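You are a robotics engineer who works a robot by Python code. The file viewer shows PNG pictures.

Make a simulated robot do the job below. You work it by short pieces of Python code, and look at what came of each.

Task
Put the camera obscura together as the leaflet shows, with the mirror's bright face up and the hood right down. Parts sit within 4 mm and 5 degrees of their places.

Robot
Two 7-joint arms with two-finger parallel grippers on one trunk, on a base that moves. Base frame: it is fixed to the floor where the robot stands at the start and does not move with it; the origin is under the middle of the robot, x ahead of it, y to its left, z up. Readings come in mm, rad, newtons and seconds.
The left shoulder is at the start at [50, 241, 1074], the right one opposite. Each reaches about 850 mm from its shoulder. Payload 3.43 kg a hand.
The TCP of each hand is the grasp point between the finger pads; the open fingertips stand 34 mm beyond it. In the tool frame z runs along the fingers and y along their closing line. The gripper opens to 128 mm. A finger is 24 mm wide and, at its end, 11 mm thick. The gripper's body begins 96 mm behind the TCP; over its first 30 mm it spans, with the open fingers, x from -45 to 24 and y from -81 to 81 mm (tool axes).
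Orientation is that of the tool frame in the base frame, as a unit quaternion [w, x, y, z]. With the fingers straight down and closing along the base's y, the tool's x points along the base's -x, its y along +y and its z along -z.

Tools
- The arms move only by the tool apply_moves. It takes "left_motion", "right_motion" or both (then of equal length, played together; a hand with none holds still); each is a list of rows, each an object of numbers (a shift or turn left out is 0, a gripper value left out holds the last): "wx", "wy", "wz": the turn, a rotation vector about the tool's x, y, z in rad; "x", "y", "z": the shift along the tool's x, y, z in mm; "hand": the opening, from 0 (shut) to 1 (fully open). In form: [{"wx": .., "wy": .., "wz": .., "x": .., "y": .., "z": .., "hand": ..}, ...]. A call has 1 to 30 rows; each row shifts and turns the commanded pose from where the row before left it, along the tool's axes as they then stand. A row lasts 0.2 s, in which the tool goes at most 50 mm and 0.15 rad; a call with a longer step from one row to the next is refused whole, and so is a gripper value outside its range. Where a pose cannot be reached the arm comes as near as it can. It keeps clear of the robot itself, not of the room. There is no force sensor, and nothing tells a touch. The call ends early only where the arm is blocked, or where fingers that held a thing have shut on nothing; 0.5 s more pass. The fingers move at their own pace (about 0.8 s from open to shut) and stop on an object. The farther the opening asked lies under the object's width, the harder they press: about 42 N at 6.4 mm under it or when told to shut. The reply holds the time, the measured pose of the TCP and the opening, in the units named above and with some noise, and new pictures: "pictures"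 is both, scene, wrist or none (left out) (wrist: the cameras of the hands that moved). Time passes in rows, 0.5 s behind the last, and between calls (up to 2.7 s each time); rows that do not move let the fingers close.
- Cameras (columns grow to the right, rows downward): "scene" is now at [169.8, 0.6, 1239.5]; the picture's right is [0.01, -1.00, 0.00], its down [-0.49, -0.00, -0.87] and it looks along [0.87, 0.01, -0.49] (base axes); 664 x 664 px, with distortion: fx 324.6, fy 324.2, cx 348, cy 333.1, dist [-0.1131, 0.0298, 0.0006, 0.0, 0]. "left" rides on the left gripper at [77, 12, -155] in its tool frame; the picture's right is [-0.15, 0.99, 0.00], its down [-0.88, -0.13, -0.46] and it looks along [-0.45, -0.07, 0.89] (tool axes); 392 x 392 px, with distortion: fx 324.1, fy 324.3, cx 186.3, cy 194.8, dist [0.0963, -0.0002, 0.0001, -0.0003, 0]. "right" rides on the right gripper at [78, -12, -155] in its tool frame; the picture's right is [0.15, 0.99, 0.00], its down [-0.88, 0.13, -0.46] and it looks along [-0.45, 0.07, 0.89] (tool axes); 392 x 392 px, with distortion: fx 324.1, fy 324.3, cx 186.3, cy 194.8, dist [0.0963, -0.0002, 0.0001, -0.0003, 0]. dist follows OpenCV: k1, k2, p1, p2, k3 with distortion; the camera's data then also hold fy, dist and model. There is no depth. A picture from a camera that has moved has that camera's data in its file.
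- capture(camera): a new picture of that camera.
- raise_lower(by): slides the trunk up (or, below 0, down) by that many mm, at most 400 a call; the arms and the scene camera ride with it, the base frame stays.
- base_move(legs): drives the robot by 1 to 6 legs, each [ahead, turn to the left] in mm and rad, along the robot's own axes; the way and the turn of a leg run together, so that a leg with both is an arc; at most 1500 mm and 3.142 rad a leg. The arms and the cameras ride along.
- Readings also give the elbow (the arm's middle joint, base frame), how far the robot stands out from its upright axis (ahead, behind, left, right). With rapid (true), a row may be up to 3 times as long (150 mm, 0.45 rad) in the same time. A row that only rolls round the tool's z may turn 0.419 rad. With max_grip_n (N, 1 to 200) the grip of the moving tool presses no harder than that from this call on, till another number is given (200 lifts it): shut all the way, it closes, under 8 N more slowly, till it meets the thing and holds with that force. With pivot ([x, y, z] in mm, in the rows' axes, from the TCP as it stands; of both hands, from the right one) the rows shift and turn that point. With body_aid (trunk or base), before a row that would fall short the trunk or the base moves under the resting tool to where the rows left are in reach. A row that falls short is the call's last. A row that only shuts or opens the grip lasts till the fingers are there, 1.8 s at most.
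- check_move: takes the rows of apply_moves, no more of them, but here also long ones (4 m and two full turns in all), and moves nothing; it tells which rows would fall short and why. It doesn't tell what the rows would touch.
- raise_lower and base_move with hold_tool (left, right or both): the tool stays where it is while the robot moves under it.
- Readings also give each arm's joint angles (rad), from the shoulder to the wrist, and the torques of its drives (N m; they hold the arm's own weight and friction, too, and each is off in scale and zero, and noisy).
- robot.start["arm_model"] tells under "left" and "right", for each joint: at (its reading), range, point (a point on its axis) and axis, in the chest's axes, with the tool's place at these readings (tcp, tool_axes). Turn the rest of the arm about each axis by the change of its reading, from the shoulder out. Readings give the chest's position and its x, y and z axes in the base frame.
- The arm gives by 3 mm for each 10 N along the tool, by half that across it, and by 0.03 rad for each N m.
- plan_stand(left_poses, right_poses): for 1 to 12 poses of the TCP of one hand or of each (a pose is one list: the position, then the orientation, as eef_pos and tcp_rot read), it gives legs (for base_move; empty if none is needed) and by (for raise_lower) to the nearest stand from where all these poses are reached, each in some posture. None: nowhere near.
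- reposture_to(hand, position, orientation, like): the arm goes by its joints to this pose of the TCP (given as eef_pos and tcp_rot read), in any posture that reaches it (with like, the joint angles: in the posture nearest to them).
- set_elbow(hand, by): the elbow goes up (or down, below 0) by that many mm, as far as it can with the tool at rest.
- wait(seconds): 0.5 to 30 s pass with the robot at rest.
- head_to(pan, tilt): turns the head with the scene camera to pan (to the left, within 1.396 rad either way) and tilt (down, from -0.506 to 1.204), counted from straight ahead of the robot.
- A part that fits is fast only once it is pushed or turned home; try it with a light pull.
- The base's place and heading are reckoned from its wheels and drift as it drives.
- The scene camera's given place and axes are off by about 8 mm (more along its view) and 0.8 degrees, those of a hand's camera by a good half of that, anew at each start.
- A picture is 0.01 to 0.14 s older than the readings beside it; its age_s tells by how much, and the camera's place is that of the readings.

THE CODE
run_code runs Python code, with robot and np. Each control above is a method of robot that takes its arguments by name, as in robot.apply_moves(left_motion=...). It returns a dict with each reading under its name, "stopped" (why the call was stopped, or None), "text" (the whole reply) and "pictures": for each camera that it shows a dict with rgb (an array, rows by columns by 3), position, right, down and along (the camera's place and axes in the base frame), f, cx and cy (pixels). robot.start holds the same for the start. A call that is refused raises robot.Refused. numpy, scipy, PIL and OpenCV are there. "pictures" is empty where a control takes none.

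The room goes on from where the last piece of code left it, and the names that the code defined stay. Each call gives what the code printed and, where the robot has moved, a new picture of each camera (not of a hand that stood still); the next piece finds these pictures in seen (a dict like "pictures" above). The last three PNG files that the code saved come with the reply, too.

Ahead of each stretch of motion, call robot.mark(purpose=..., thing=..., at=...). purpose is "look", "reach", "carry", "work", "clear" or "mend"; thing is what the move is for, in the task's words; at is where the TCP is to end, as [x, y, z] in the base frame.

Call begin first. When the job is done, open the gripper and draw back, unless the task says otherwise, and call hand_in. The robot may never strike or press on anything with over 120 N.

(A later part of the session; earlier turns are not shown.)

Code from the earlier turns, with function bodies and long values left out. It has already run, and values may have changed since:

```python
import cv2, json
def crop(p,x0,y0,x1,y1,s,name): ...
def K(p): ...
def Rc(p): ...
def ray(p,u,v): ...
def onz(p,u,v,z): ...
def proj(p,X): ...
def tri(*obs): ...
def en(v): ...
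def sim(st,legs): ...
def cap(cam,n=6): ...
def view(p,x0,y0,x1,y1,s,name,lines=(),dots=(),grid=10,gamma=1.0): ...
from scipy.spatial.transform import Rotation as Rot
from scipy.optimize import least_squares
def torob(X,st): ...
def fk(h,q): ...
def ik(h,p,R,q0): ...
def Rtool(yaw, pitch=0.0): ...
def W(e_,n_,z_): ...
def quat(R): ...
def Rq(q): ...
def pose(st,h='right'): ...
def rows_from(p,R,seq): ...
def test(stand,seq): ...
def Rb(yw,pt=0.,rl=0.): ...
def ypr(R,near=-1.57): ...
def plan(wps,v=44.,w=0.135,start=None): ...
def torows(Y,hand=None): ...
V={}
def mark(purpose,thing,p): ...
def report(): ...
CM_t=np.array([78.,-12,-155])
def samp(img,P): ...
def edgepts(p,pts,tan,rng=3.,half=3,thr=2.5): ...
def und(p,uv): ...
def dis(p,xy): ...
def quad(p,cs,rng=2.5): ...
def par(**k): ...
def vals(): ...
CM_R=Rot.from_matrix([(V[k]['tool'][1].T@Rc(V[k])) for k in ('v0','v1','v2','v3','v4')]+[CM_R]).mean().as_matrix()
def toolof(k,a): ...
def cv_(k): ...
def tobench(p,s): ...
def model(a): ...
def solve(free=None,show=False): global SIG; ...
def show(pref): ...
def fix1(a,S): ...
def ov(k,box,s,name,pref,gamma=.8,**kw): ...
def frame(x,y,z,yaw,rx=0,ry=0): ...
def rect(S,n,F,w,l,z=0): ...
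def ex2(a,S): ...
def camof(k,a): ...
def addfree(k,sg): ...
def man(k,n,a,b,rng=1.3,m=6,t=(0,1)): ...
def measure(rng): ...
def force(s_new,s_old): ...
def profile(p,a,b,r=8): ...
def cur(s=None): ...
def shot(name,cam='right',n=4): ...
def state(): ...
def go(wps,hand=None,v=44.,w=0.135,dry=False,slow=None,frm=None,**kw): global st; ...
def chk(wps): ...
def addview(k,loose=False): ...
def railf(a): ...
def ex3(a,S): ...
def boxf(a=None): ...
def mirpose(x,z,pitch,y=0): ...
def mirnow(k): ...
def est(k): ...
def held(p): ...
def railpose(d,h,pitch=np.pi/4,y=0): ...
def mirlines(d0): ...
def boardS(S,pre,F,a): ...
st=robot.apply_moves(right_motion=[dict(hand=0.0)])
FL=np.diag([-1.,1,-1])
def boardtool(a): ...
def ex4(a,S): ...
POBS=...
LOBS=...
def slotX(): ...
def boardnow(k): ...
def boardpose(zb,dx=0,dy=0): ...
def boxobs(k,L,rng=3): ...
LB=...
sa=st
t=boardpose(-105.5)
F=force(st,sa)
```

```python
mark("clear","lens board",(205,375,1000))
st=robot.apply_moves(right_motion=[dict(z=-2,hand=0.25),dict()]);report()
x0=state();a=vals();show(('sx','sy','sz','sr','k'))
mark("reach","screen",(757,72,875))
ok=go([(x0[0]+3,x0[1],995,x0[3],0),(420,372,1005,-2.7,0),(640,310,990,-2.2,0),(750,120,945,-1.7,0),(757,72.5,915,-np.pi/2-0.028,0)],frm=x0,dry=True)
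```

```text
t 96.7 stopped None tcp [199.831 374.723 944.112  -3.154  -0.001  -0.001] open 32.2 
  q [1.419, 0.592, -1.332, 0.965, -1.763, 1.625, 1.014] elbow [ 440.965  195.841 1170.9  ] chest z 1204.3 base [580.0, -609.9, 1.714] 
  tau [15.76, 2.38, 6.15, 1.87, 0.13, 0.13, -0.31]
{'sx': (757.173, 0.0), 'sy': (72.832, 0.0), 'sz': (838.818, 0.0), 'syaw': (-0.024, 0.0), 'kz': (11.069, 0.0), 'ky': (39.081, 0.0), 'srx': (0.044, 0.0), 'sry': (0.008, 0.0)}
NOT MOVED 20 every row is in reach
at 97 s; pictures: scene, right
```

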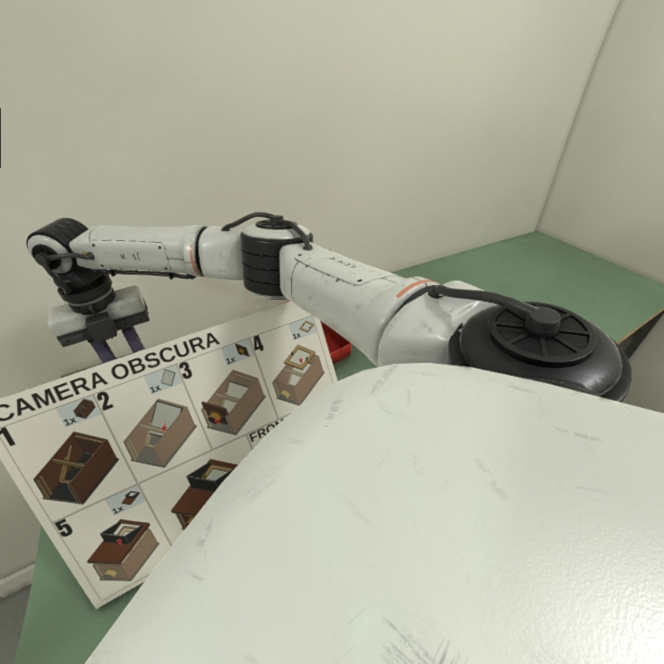

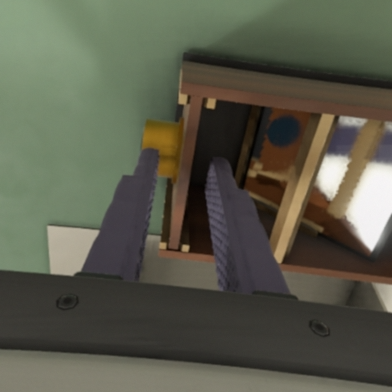

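```python
def go(wps,hand=None,v=44.,w=0.135,dry=False,slow=None,frm=None,hrow=0,**kw):
    global st
    x0=state() if frm is None else frm
    Y=plan(wps,v,w,x0)
    if slow: Y=np.r_[Y,plan(slow[0],slow[1],w,Y[-1])]
    seq=[[y[:3],Rb(*y[3:]),None] for y in Y];seq[hrow][2]=hand
    rows=rows_from(x0[:3],Rb(*x0[3:]),seq);assert len(rows)<=30,len(rows)
    c=robot.check_move(right_motion=rows)['text']
    if dry or 'every row is in reach' not in c:
        print('NOT MOVED',len(rows),c);return False
    st=robot.apply_moves(right_motion=rows,**kw);report();return not st['stopped']
vs=shot('vs')
ok=go([(x0[0]+2,x0[1],998,x0[3],0),(420,375,1010,-2.7,0),(645,315,995,-2.2,0),(750,125,950,-1.7,0),(757,73,918,-np.pi/2-0.024,0)],frm=x0,hand=0.86,hrow=3)
vt=shot('vt')
ov('vt',(80,40,290,230),6,'a.png',('s','k','tW','tS'),gamma=.9);view(vt,80,40,290,230,6,'b.png',gamma=1.1)
```

```text
vs cam-vs-tcp [-1.952 -1.929 -0.975] [ 0.001 -0.001 -0.   ]
t 101.5 stopped None tcp [757.967  73.981 922.972  -1.591   0.003   0.002] open 109.8 
  q [0.887, 2.559, -1.744, 2.103, -1.281, 0.827, -1.522] elbow [ 744.775 -148.804 1356.9  ] chest z 1203.8 base [580.0, -609.9, 1.714] 
  tau [-5.62, 10.04, 5.41, -0.67, 0.22, 0.31, -0.35]
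vt cam-vs-tcp [-0.217 -0.134 -0.857] [ 0.003 -0.     0.001]
at 101 s; pictures: scene, right, a.png, b.png
```

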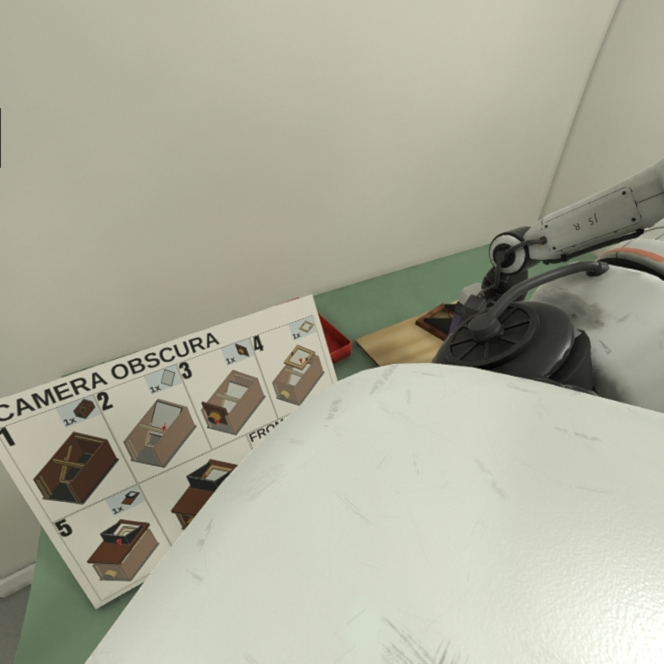

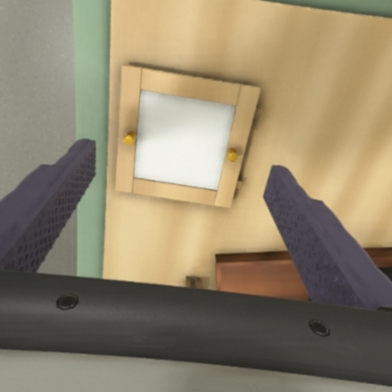

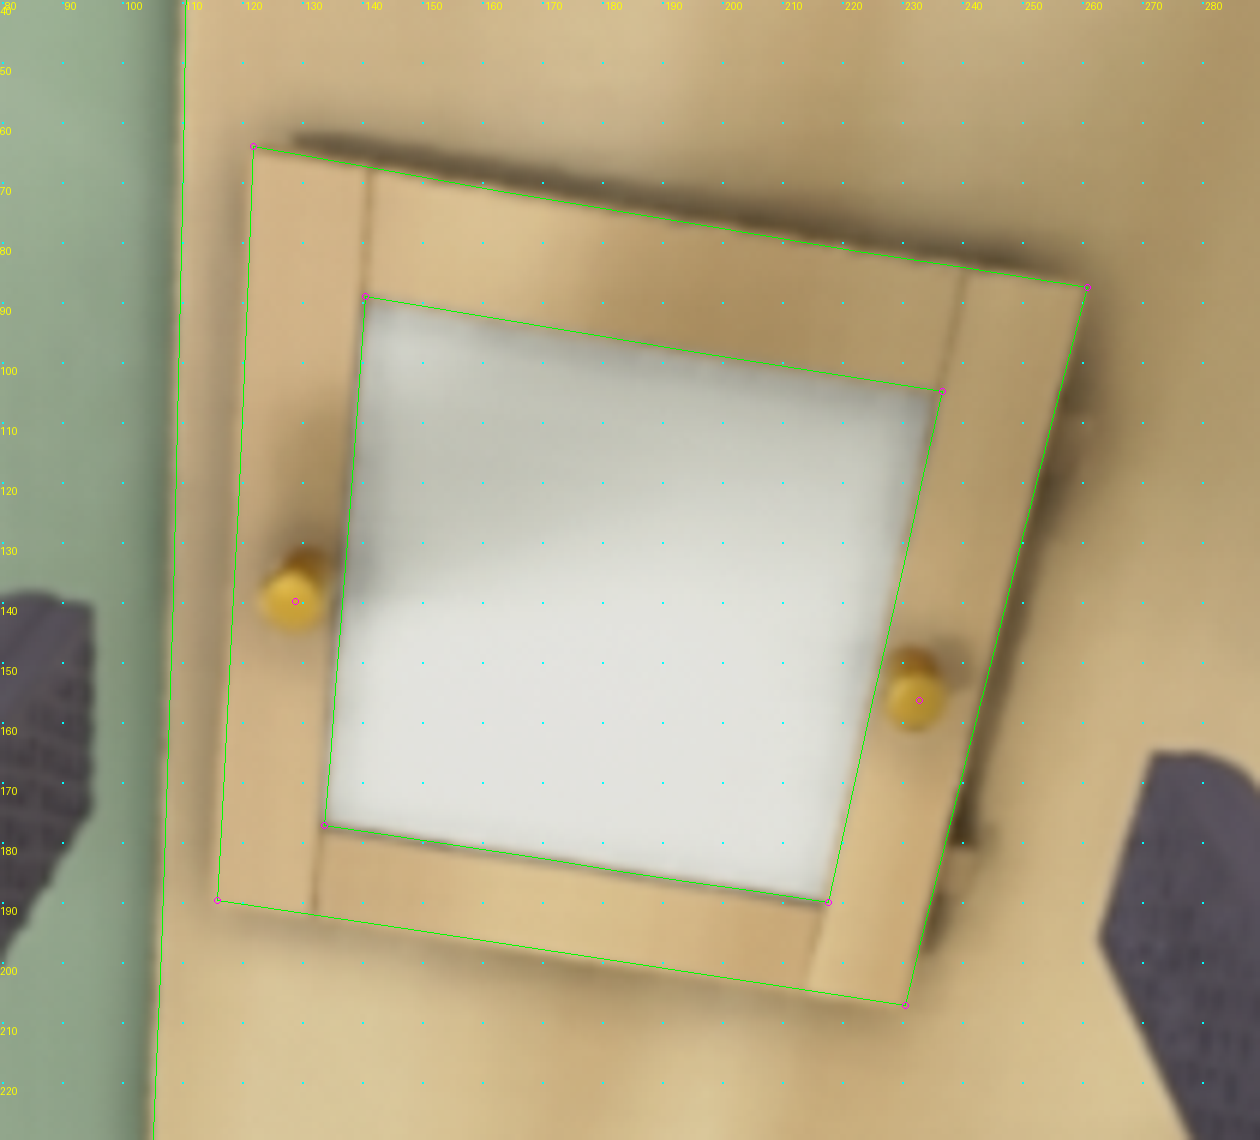

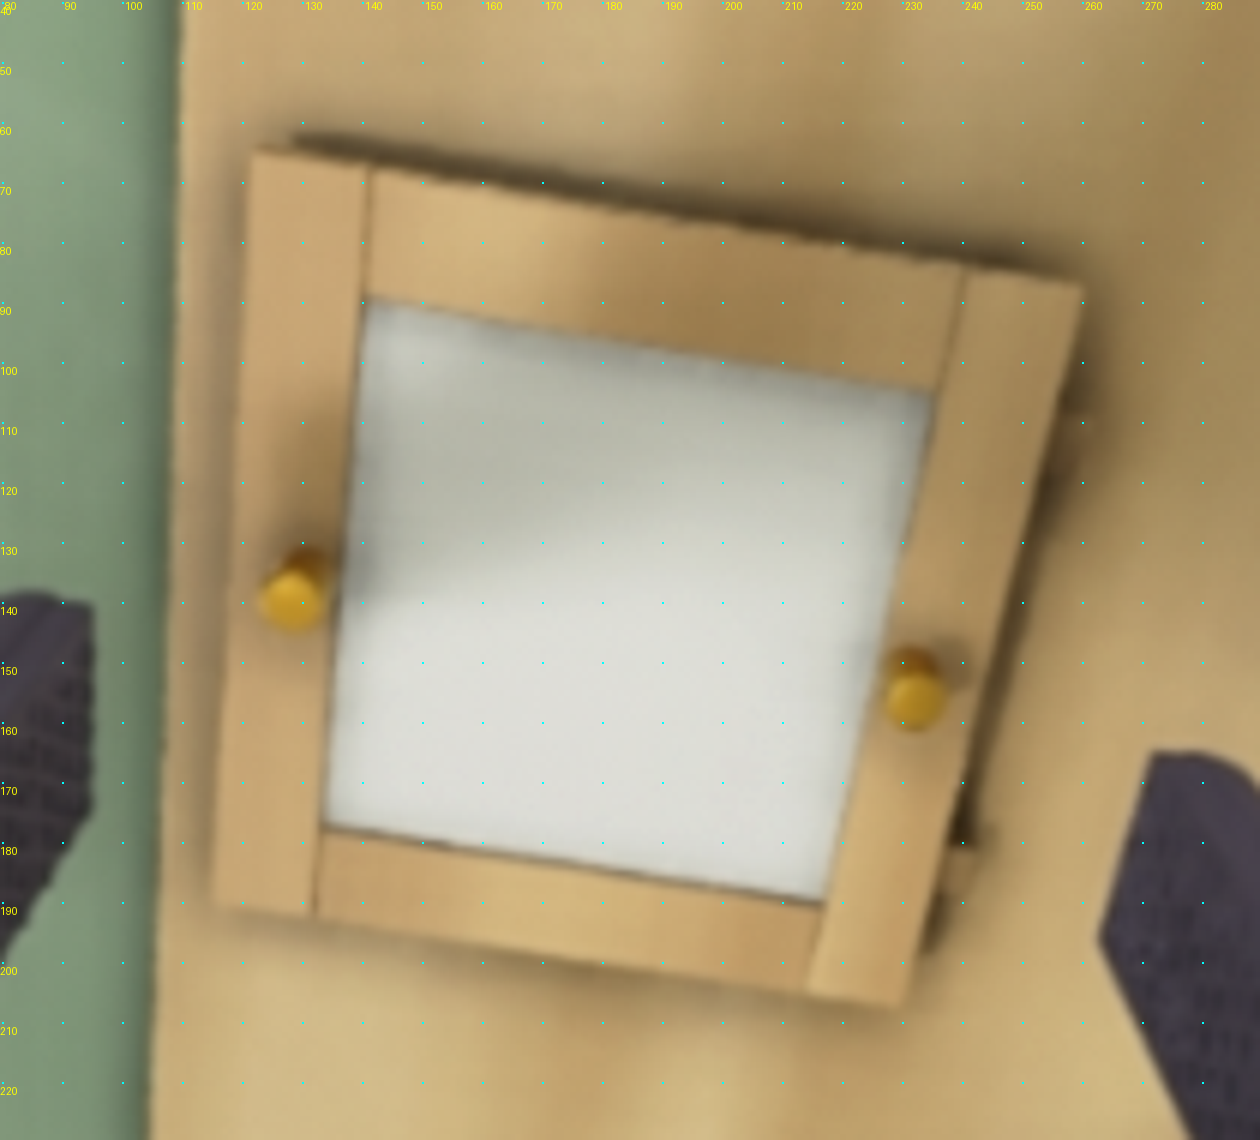

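```python
POBS+=[('vt','kS',128.3,139.8),('vt','kN',232,156.7),('vt','si3',140,88.5),('vt','si0',236,105),('vt','si2',132.8,177.8),('vt','si1',217.3,191),('vt','so3',121.5,65),('vt','so0',260.5,87.7),('vt','so2',114.7,190),('vt','so1',230,207.3)]
man('vt','tS',(109.5,45),(104.5,225),2)
LOBS[:]=[o for o in LOBS if o[:2]!=('vq','b_cr')]
measure(2);solve(show=True);show(('sx','sy','sz','sr','sW','sL','sw','sl','k','vt','b','tz','c'))
def scrf(a=None):
    a=a or vals();return frame(a['sx'],a['sy'],a['sz'],a['syaw'],a['srx'],a['sry'])
F=scrf();R=F.R@Rb(-np.pi/2);t=np.r_[F((0,0,36))[0],ypr(R,-1.57)];print(t,est('vt'))
```

```text
rms 0.24576204272976185 [('vo', 'b_fi', [-0.0, 0.9, 0.8]), ('vp', 'b_fi', [-0.4, -0.3, 1.2]), ('v5', 'miE', [0.0, -0.0, -0.1, -0.0, -0.0, 2.6]), ('v1', 'r_up', [0.9, 0.8]), ('v1', 'r_up', [0.8, 0.9]), ('v1', 'r_top', [-0.9, 0.3])]
{'cx': (3.055, 0.459), 'cy': (0.816, 0.339), 'cz': (-2.991, 0.723), 'ca': (-0.005, 0.001), 'cb': (0.007, 0.001), 'cc': (0.004, 0.002), 'bx': (380.267, 0.423), 'by': (374.165, 0.249), 'bz': (930.458, 0.908), 'byaw': (-0.01, 0.002), 'bL': (189.48, 0.699), 'bW': (111.139, 0.335), 'bt': (5.85, 0.054), 'bf': (-114.061, 0.328), 'br': (-106.594, 0.315), 'bH': (103.378, 0.779), 'sx': (757.262, 0.393), 'sy': (72.759, 0.446), 'sz': (838.989, 0.905), 'syaw': (-0.025, 0.003), 'sW': (98.123, 0.307), 'sL': (97.996, 0.449), 'sw': (70.293, 0.318), 'sl': (70.152, 0.354), 'kz': (10.945, 0.405), 'ky': (39.05, 0.215), 'tz': (826.695, 0.929), 'srx': (0.043, 0.006), 'sry': (0.006, 0.006), 'vt_0': (-0.104, 0.399), 'vt_1': (0.268, 0.454), 'vt_2': (-0.234, 0.538), 'vt_3': (0.0, 0.001), 'vt_4': (0.0, 0.001), 'vt_5': (0.0, 0.001)}
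[757.429  71.207 874.955  -1.595  -0.006  -0.043] [757.864  74.249 922.737  -1.591   0.003   0.002]
at 101 s; pictures: none, as the robot has not moved
```

```python
sa=st
ok=go([t],v=14,frm=est('vt'),hand=0.77);print(force(st,sa))
vu=shot('vu');ov('vu',(80,40,300,250),5,'a.png',('s','k','tW','tS'),gamma=.9)
```

```text
t 103.2 stopped None tcp [757.213  71.495 874.252  -1.599  -0.007  -0.045] open 98.9 
  q [0.864, 2.456, -1.899, 2.084, -1.353, 0.599, -1.475] elbow [ 753.342 -122.127 1348.4  ] chest z 1203.9 base [580.0, -609.9, 1.714] 
  tau [-4.7, 10.62, 4.75, -0.21, 0.1, 0.23, -0.28]
[-0.166 -0.215  2.06 ]
vu cam-vs-tcp [-0.537  0.142  0.104] [0.001 0.002 0.001]
at 103 s; pictures: scene, right, a.png
```

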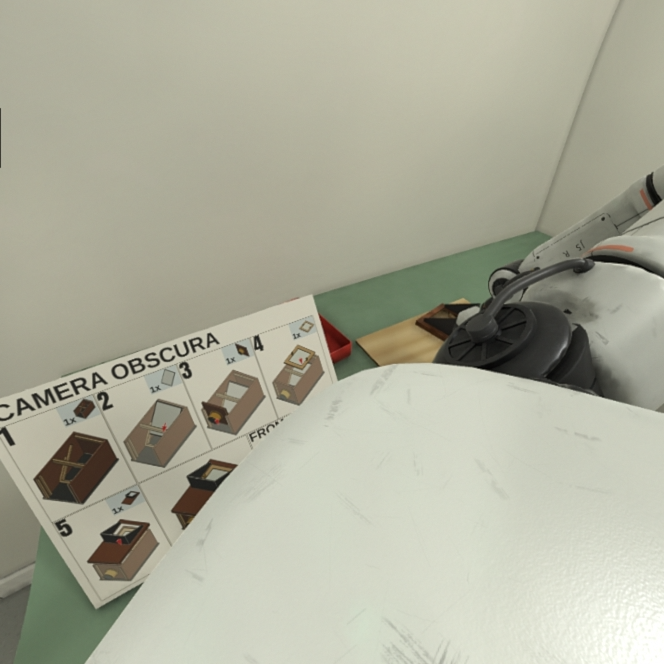

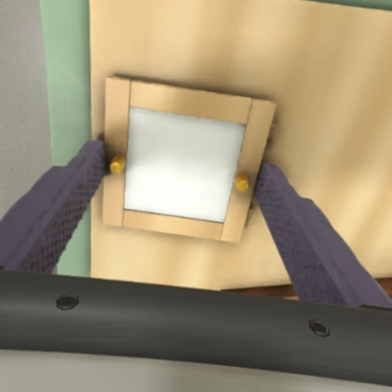

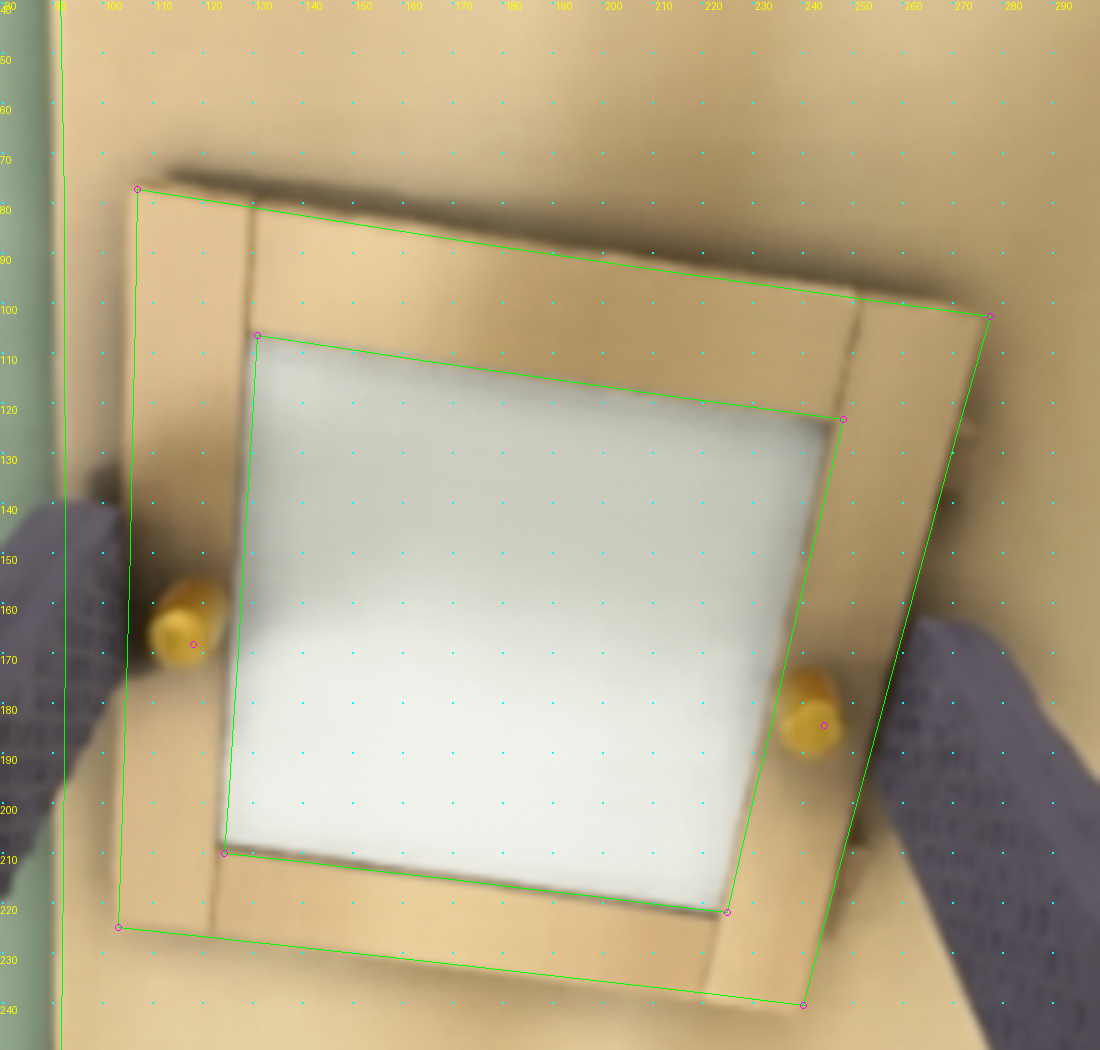

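```python
def toolcam(k):
    a=vals();p=dict(V[k]);R=CM_R@Rot.from_rotvec([a['ca'],a['cb'],a['cc']]).as_matrix();p.update(position=CM_t+[a['cx'],a['cy'],a['cz']],right=R[:,0],down=R[:,1],along=R[:,2]);return p
view(vu,95,65,285,255,7,'a.png',gamma=1.2)
for a_,b_ in [((135,81.5),(245,96.5)),((134,106.8),(240,123)),((128,208.7),(218,222)),((110,226.3),(230,242))]:
    q=edgepts(vu,np.linspace(a_,b_,12),np.subtract(b_,a_),2.5,half=2);c=np.polyfit(q[:,0],q[:,1],1);print(c,q[:,1]-np.polyval(c,q[:,0]))
S=model(vals());c=cv_('vu')
for n in ('soW','siW','siE','soE'):
    q=proj(c,S[n]);print(n,np.polyfit(q[:,0],q[:,1],1))
```

```text
[ 0.144 61.229] [ 0.564  0.382 -0.507 -0.589 -0.165 -0.044  0.178 -0.206  0.016  0.238
  0.056  0.076]
[ 0.156 85.919] [-1.013  0.78  -0.869  0.418  0.49   0.36   0.129  0.1    0.071  0.447
  0.013 -0.927]
[  0.141 190.284] [ 0.109  0.066 -0.078 -0.019  0.039 -0.105 -0.148  0.012  0.07  -0.074
 -0.015  0.144]
[  0.14  208.941] [ 0.027  0.027  0.026 -0.075  0.026  0.126 -0.076 -0.076 -0.077 -0.077
 -0.077  0.225]
soW [ 0.15  61.324]
siW [ 0.143 87.913]
siE [  0.118 195.426]
soE [  0.114 213.179]
at 103 s; pictures: a.png
```

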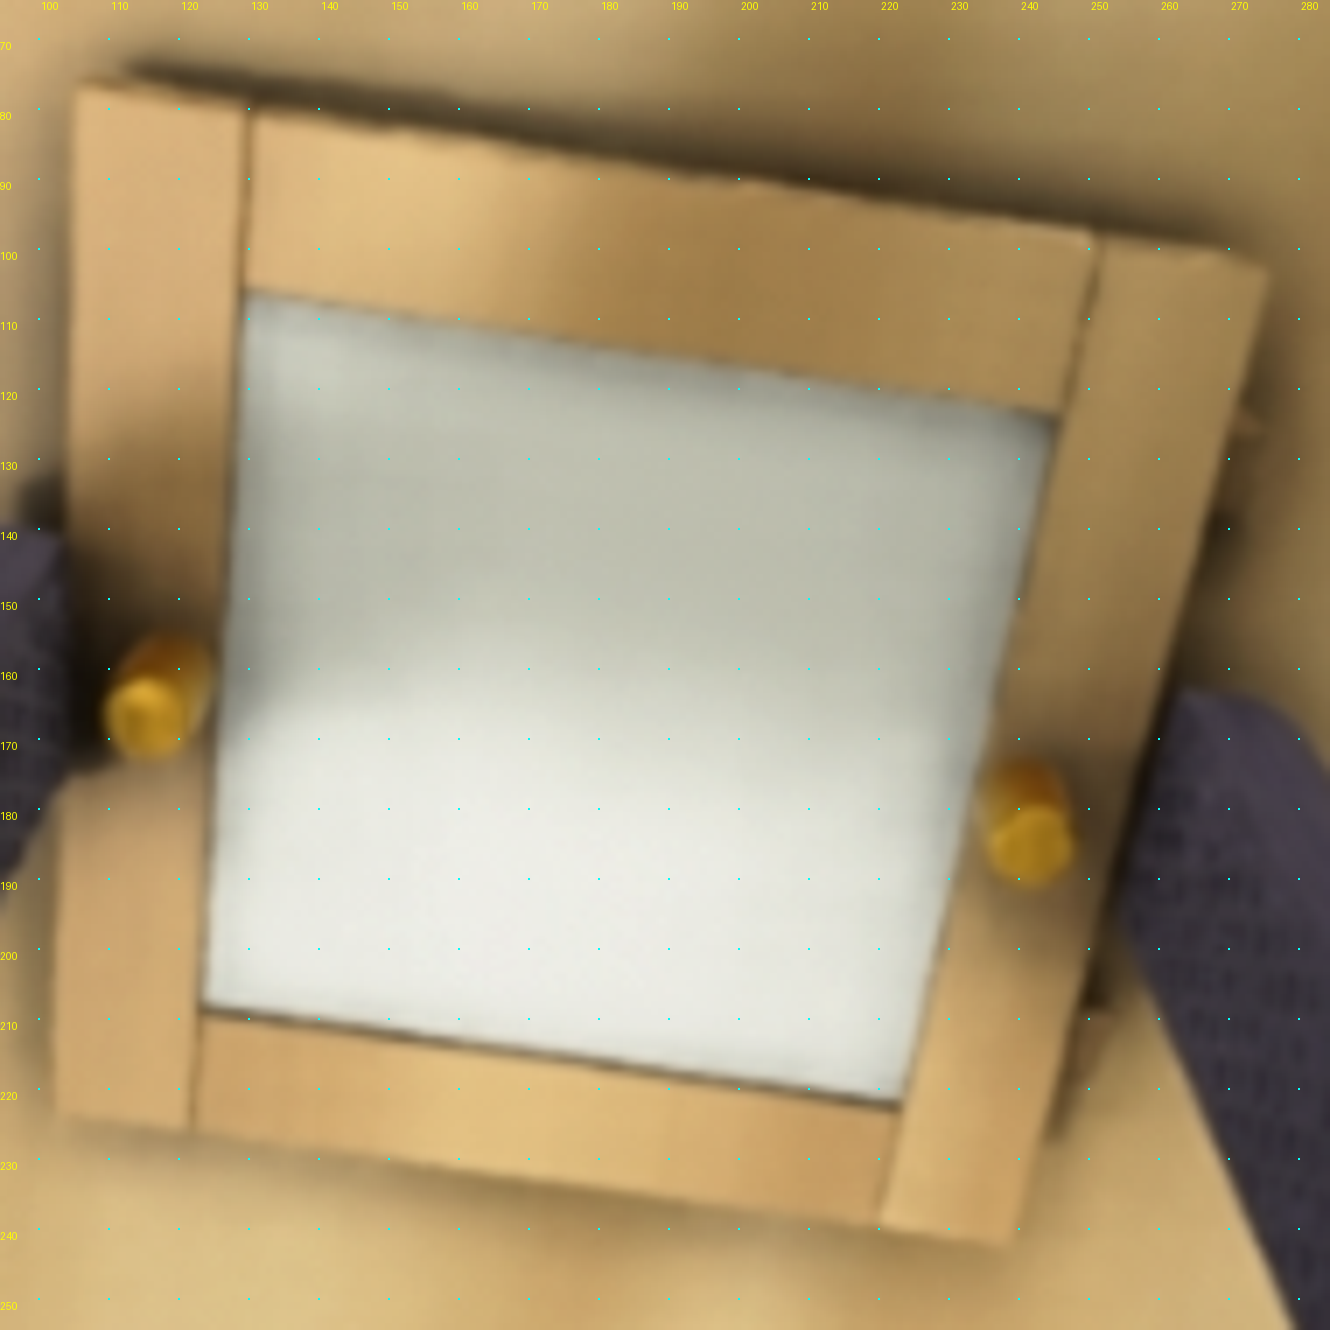

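```python
def scrpts(a):
    w,l,W_,L=a['sw']/2,a['sl']/2,a['sW']/2,a['sL']/2
    return dict(kS=(0,-a['ky'],a['kz']),kN=(0,a['ky'],a['kz']),si0=(-w,l,0),si1=(w,l,0),si2=(w,-l,0),si3=(-w,-l,0),so0=(-W_,L,0),so1=(W_,L,0),so2=(W_,-L,0),so3=(-W_,-L,0))
def pnp(c,P,obs,x0,pre=np.eye(3)):
    X=np.array([P[n] for n in obs]);U=np.array([obs[n] for n in obs])
    f=lambda x:(proj(c,X@(pre@frame(0,0,0,*x[3:]).R).T+x[:3])-U).ravel()
    s=least_squares(f,x0,x_scale=[1,1,1,.01,.01,.01]);print(s.x,'res',np.round(s.fun,1));return s.x
ou=dict(kS=(115.4,167.3),kN=(241.7,185.5),si3=(129,105.5),si0=(246.2,124),si2=(122.7,208.8),si1=(223.7,223.3),so3=(105.2,77.2),so0=(276,103),so2=(101.8,223.5),so1=(238.3,242.7))
xs=pnp(cv_('vu'),scrpts(vals()),ou,[757,72,839,0,0,0])
pnp(cv_('vt'),scrpts(vals()),{n:(u,v) for k,n,u,v in POBS if k=='vt'},[757,72,839,0,0,0])
pnp(toolcam('vu'),scrpts(vals()),ou,[0,0,35,0,0,0],FL);
```

```text
[757.32   71.32  839.071  -0.023   0.091   0.001] res [ 0.1 -0.2  0.   0.1 -0.2  0.4 -0.  -0.1  0.1  0.3 -0.4  0.   0.  -0.6
 -0.1  0.3  0.  -0.1  0.5 -0.2]
[757.31   72.769 838.852  -0.025   0.043  -0.002] res [ 0.1  0.2  0.1 -0.1 -0.   0.4  0.1  0.   0.1 -0.1 -0.3 -0.3 -0.1 -0.7
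 -0.3  0.2  0.3  0.1  0.   0.4]
[-0.351 -1.739 35.137  0.005  0.046 -0.006] res [ 0.1 -0.2  0.   0.1 -0.2  0.4 -0.  -0.1  0.1  0.3 -0.4  0.   0.  -0.6
 -0.1  0.3  0.  -0.1  0.5 -0.2]
at 103 s; pictures: none, as the robot has not moved
```

```python
def track(p0,p1,obs,r=7,sr=12):
    out={}
    g0=cv2.resize(p0['rgb'],None,fx=4,fy=4,interpolation=cv2.INTER_CUBIC);g1=cv2.resize(p1['rgb'],None,fx=4,fy=4,interpolation=cv2.INTER_CUBIC)
    for n,(u,v) in obs.items():
        x,y=int(u*4+2),int(v*4+2);T=g0[y-4*r:y+4*r,x-4*r:x+4*r];I=g1[y-4*(r+sr):y+4*(r+sr),x-4*(r+sr):x+4*(r+sr)]
        m=cv2.matchTemplate(I,T,cv2.TM_CCOEFF_NORMED);_,mx,_,l=cv2.minMaxLoc(m)
        if mx>.8: out[n]=(u+l[0]/4-sr,v+l[1]/4-sr)
    return out
st=robot.apply_moves(right_motion=[dict(z=-3,y=-0.8)]);report()
vv=shot('vv');o=track(vu,vv,ou);print(o)
pnp(cv_('vv'),scrpts(vals()),o,[757,72,839,0,0,0]);xt=pnp(toolcam('vv'),scrpts(vals()),o,[0,0,35,0,0,0],FL)
view(vv,95,65,285,255,6,'a.png',gamma=1.2)
```

```text
t 103.8 stopped None tcp [757.009  72.259 876.04   -1.597  -0.008  -0.045] open 98.9 
  q [0.862, 2.463, -1.894, 2.087, -1.347, 0.604, -1.48] elbow [ 751.937 -126.58  1346.8  ] chest z 1203.9 base [580.0, -609.9, 1.714] 
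  tau [-4.66, 10.69, 4.05, -0.88, 0.23, 0.14, -0.35]
vv cam-vs-tcp [-0.374 -0.99  -1.121] [ 0.002  0.    -0.003]
{'kS': (116.4, 168.05), 'kN': (240.95, 183.0), 'si3': (129.75, 106.25), 'si0': (245.2, 123.25), 'si2': (122.94999999999999, 208.8), 'si1': (222.95, 220.8), 'so3': (105.7, 78.2), 'so0': (274.25, 102.5), 'so2': (101.8, 223.75), 'so1': (237.3, 239.2)}
[757.676  72.351 838.154  -0.023   0.04    0.004] res [ 0.4 -0.4  0.5  0.5 -0.5  0.3 -0.1 -0.1  0.1  0.2 -0.4 -0.1 -0.1 -0.6
 -0.4  0.3  0.1  0.   0.3 -0.2]
[-0.966 -1.582 37.846  0.003 -0.005 -0.004] res [ 0.4 -0.4  0.5  0.5 -0.5  0.3 -0.1 -0.1  0.1  0.2 -0.4 -0.1 -0.1 -0.6
 -0.4  0.3  0.1  0.   0.3 -0.2]
at 104 s; pictures: scene, a.png
```

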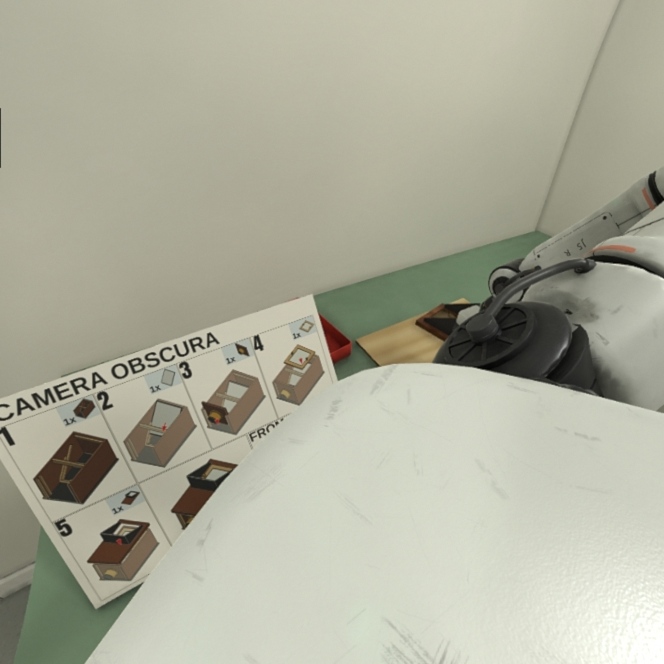

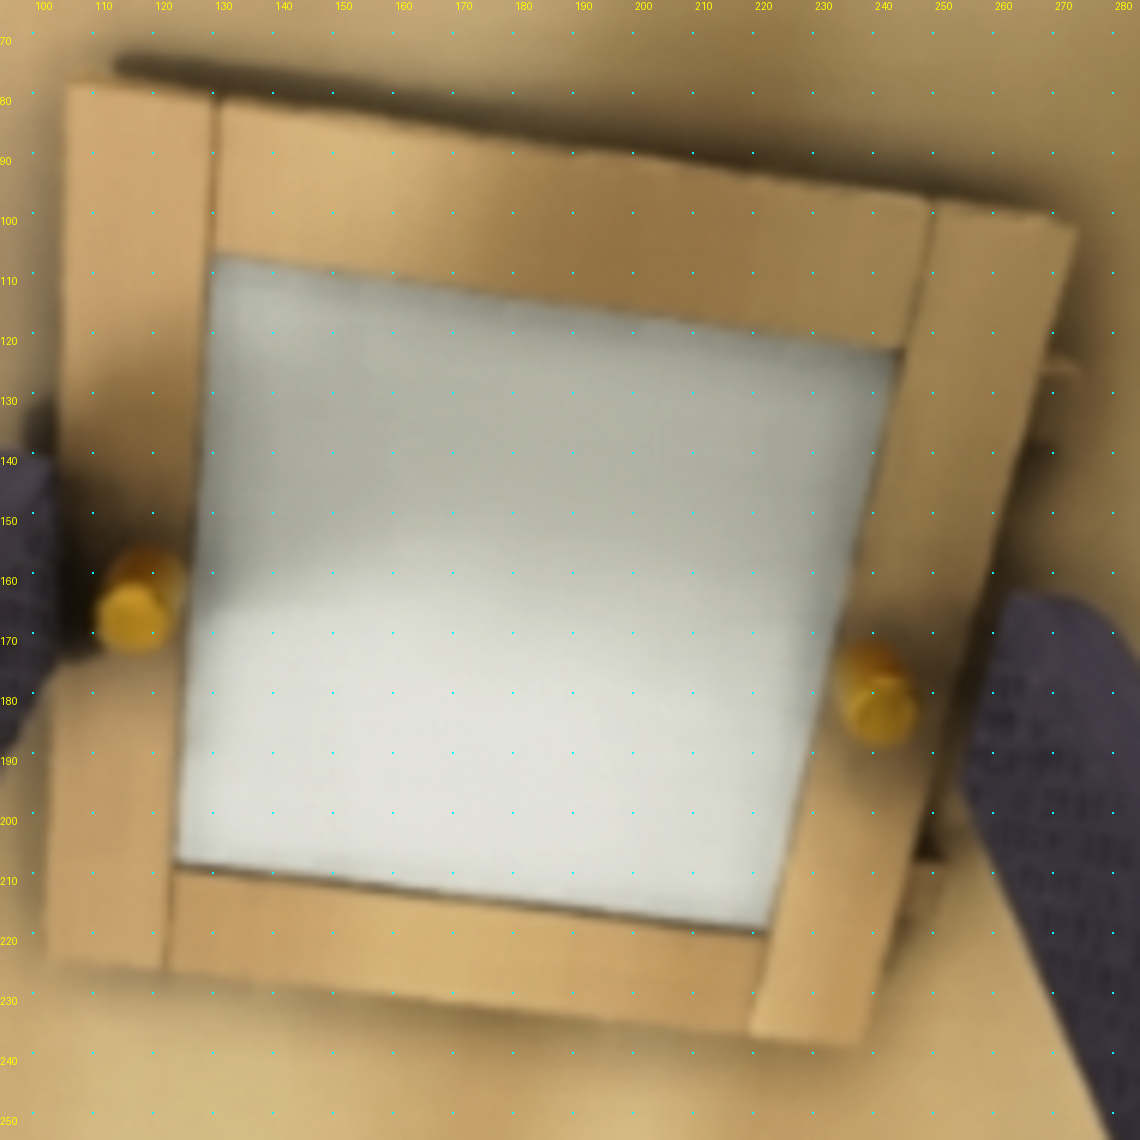

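```python
st=robot.apply_moves(right_motion=[dict(y=-1.0,z=-0.3),dict(hand=0.0)]);report()
vw=shot('vw')
mark("carry","screen",(324,374.7,968))
if 78<st['right_opening']<92:
    st=robot.apply_moves(right_motion=[dict(z=-4),dict(z=-9),dict(z=-10),dict(z=-5)]);report()
vx=shot('vx')
for k in ('vw','vx'):
    o=track(vu,V[k],{n:ou[n] for n in ou if n[:2]=='si'},r=6);pnp(toolcam(k),scrpts(vals()),o,[0,0,35,0,0,0],FL)
view(vx,95,65,285,255,7,'a.png',gamma=1.2)
```

```text
t 105.6 stopped None tcp [759.184  70.698 877.36   -1.599  -0.008  -0.044] open 85.1 
  q [0.864, 2.466, -1.895, 2.086, -1.344, 0.606, -1.489] elbow [ 750.956 -126.67  1347.8  ] chest z 1203.9 base [580.0, -609.9, 1.714] 
  tau [-5.18, 9.98, 4.45, -0.46, 0.16, 0.14, -0.31]
vw cam-vs-tcp [ 0.683 -0.682  0.92 ] [-0.002  0.     0.001]
t 106.7 stopped None tcp [756.297  69.08  905.168  -1.599  -0.008  -0.045] open 85.1 
  q [0.848, 2.546, -1.822, 2.121, -1.281, 0.675, -1.536] elbow [ 743.656 -144.961 1361.3  ] chest z 1203.9 base [580.0, -609.9, 1.714] 
  tau [-5.45, 9.21, 4.6, -1.02, 0.2, 0.13, -0.35]
vx cam-vs-tcp [-1.863  1.783  0.335] [0.003 0.001 0.001]
[ 1.026 -0.182 38.123  0.002  0.017 -0.017] res [ 0.1  0.4  0.2 -0.5 -0.  -0.2 -0.3  0.2]
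[ 1.073 -0.181 38.14   0.002  0.017 -0.019] res [ 0.1  0.4  0.2 -0.4 -0.  -0.2 -0.3  0.2]
at 107 s; pictures: scene, right, a.png
```

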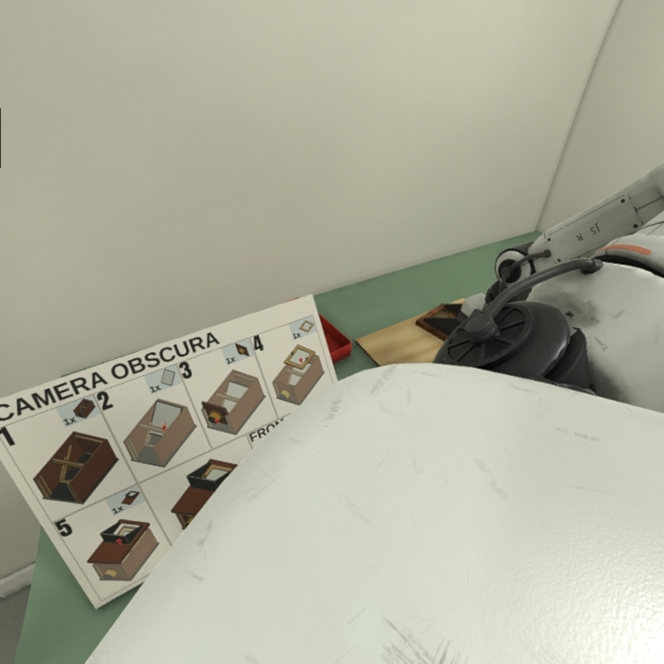

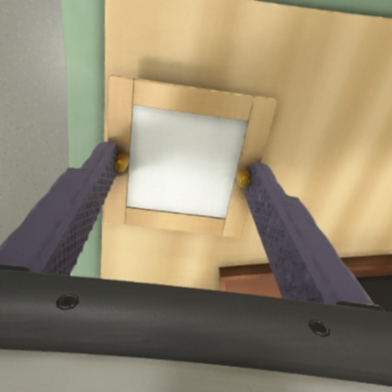

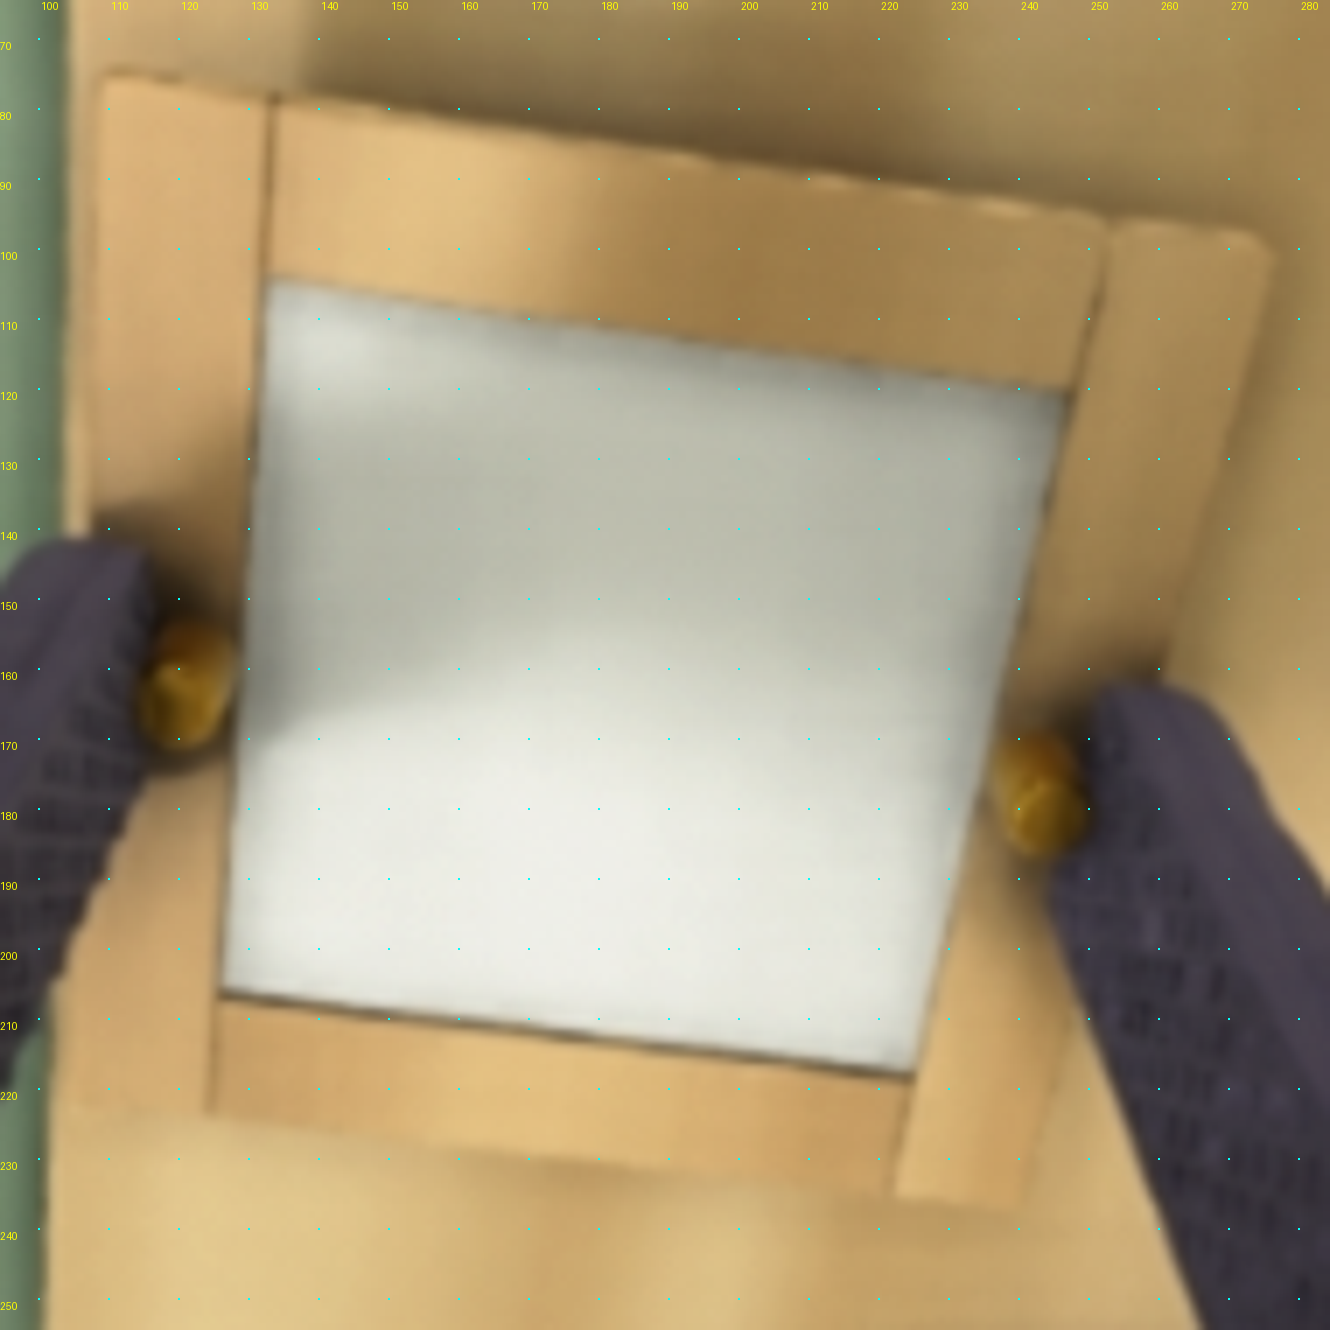

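```python
a=vals();seat=boxf()(((a['br']-a['bt'])/2,0,0))[0];print(seat);ys=-np.pi/2+a['byaw']
ok=go([(748,150,955,ys,0,-.02),(650,325,998,ys,0),(430,374,1002,ys,0),(seat[0]+12,seat[1],994,ys,0),(seat[0]+1,seat[1],981,ys,0)],v=42)
vy=shot('vy')
ov('vy',(85,20,300,260),5.5,'a.png',('b_',),gamma=.9);view(vy,85,50,295,255,6.5,'b.png',gamma=1.)
```

```text
[324.047 374.704 930.458]
t 110.5 stopped None tcp [325.566 374.656 979.249  -1.579   0.004  -0.001] open 85.1 
  q [1.208, 0.913, -0.937, 1.314, -1.883, 1.836, -0.623] elbow [ 548.447  186.411 1141.4  ] chest z 1204.2 base [580.0, -609.9, 1.714] 
  tau [12.76, 5.34, 7.39, 2.65, 0.24, 0.07, -0.32]
vy cam-vs-tcp [-0.582  2.185 -0.902] [ 0.001 -0.001 -0.002]
at 111 s; pictures: scene, right, a.png, b.png
```

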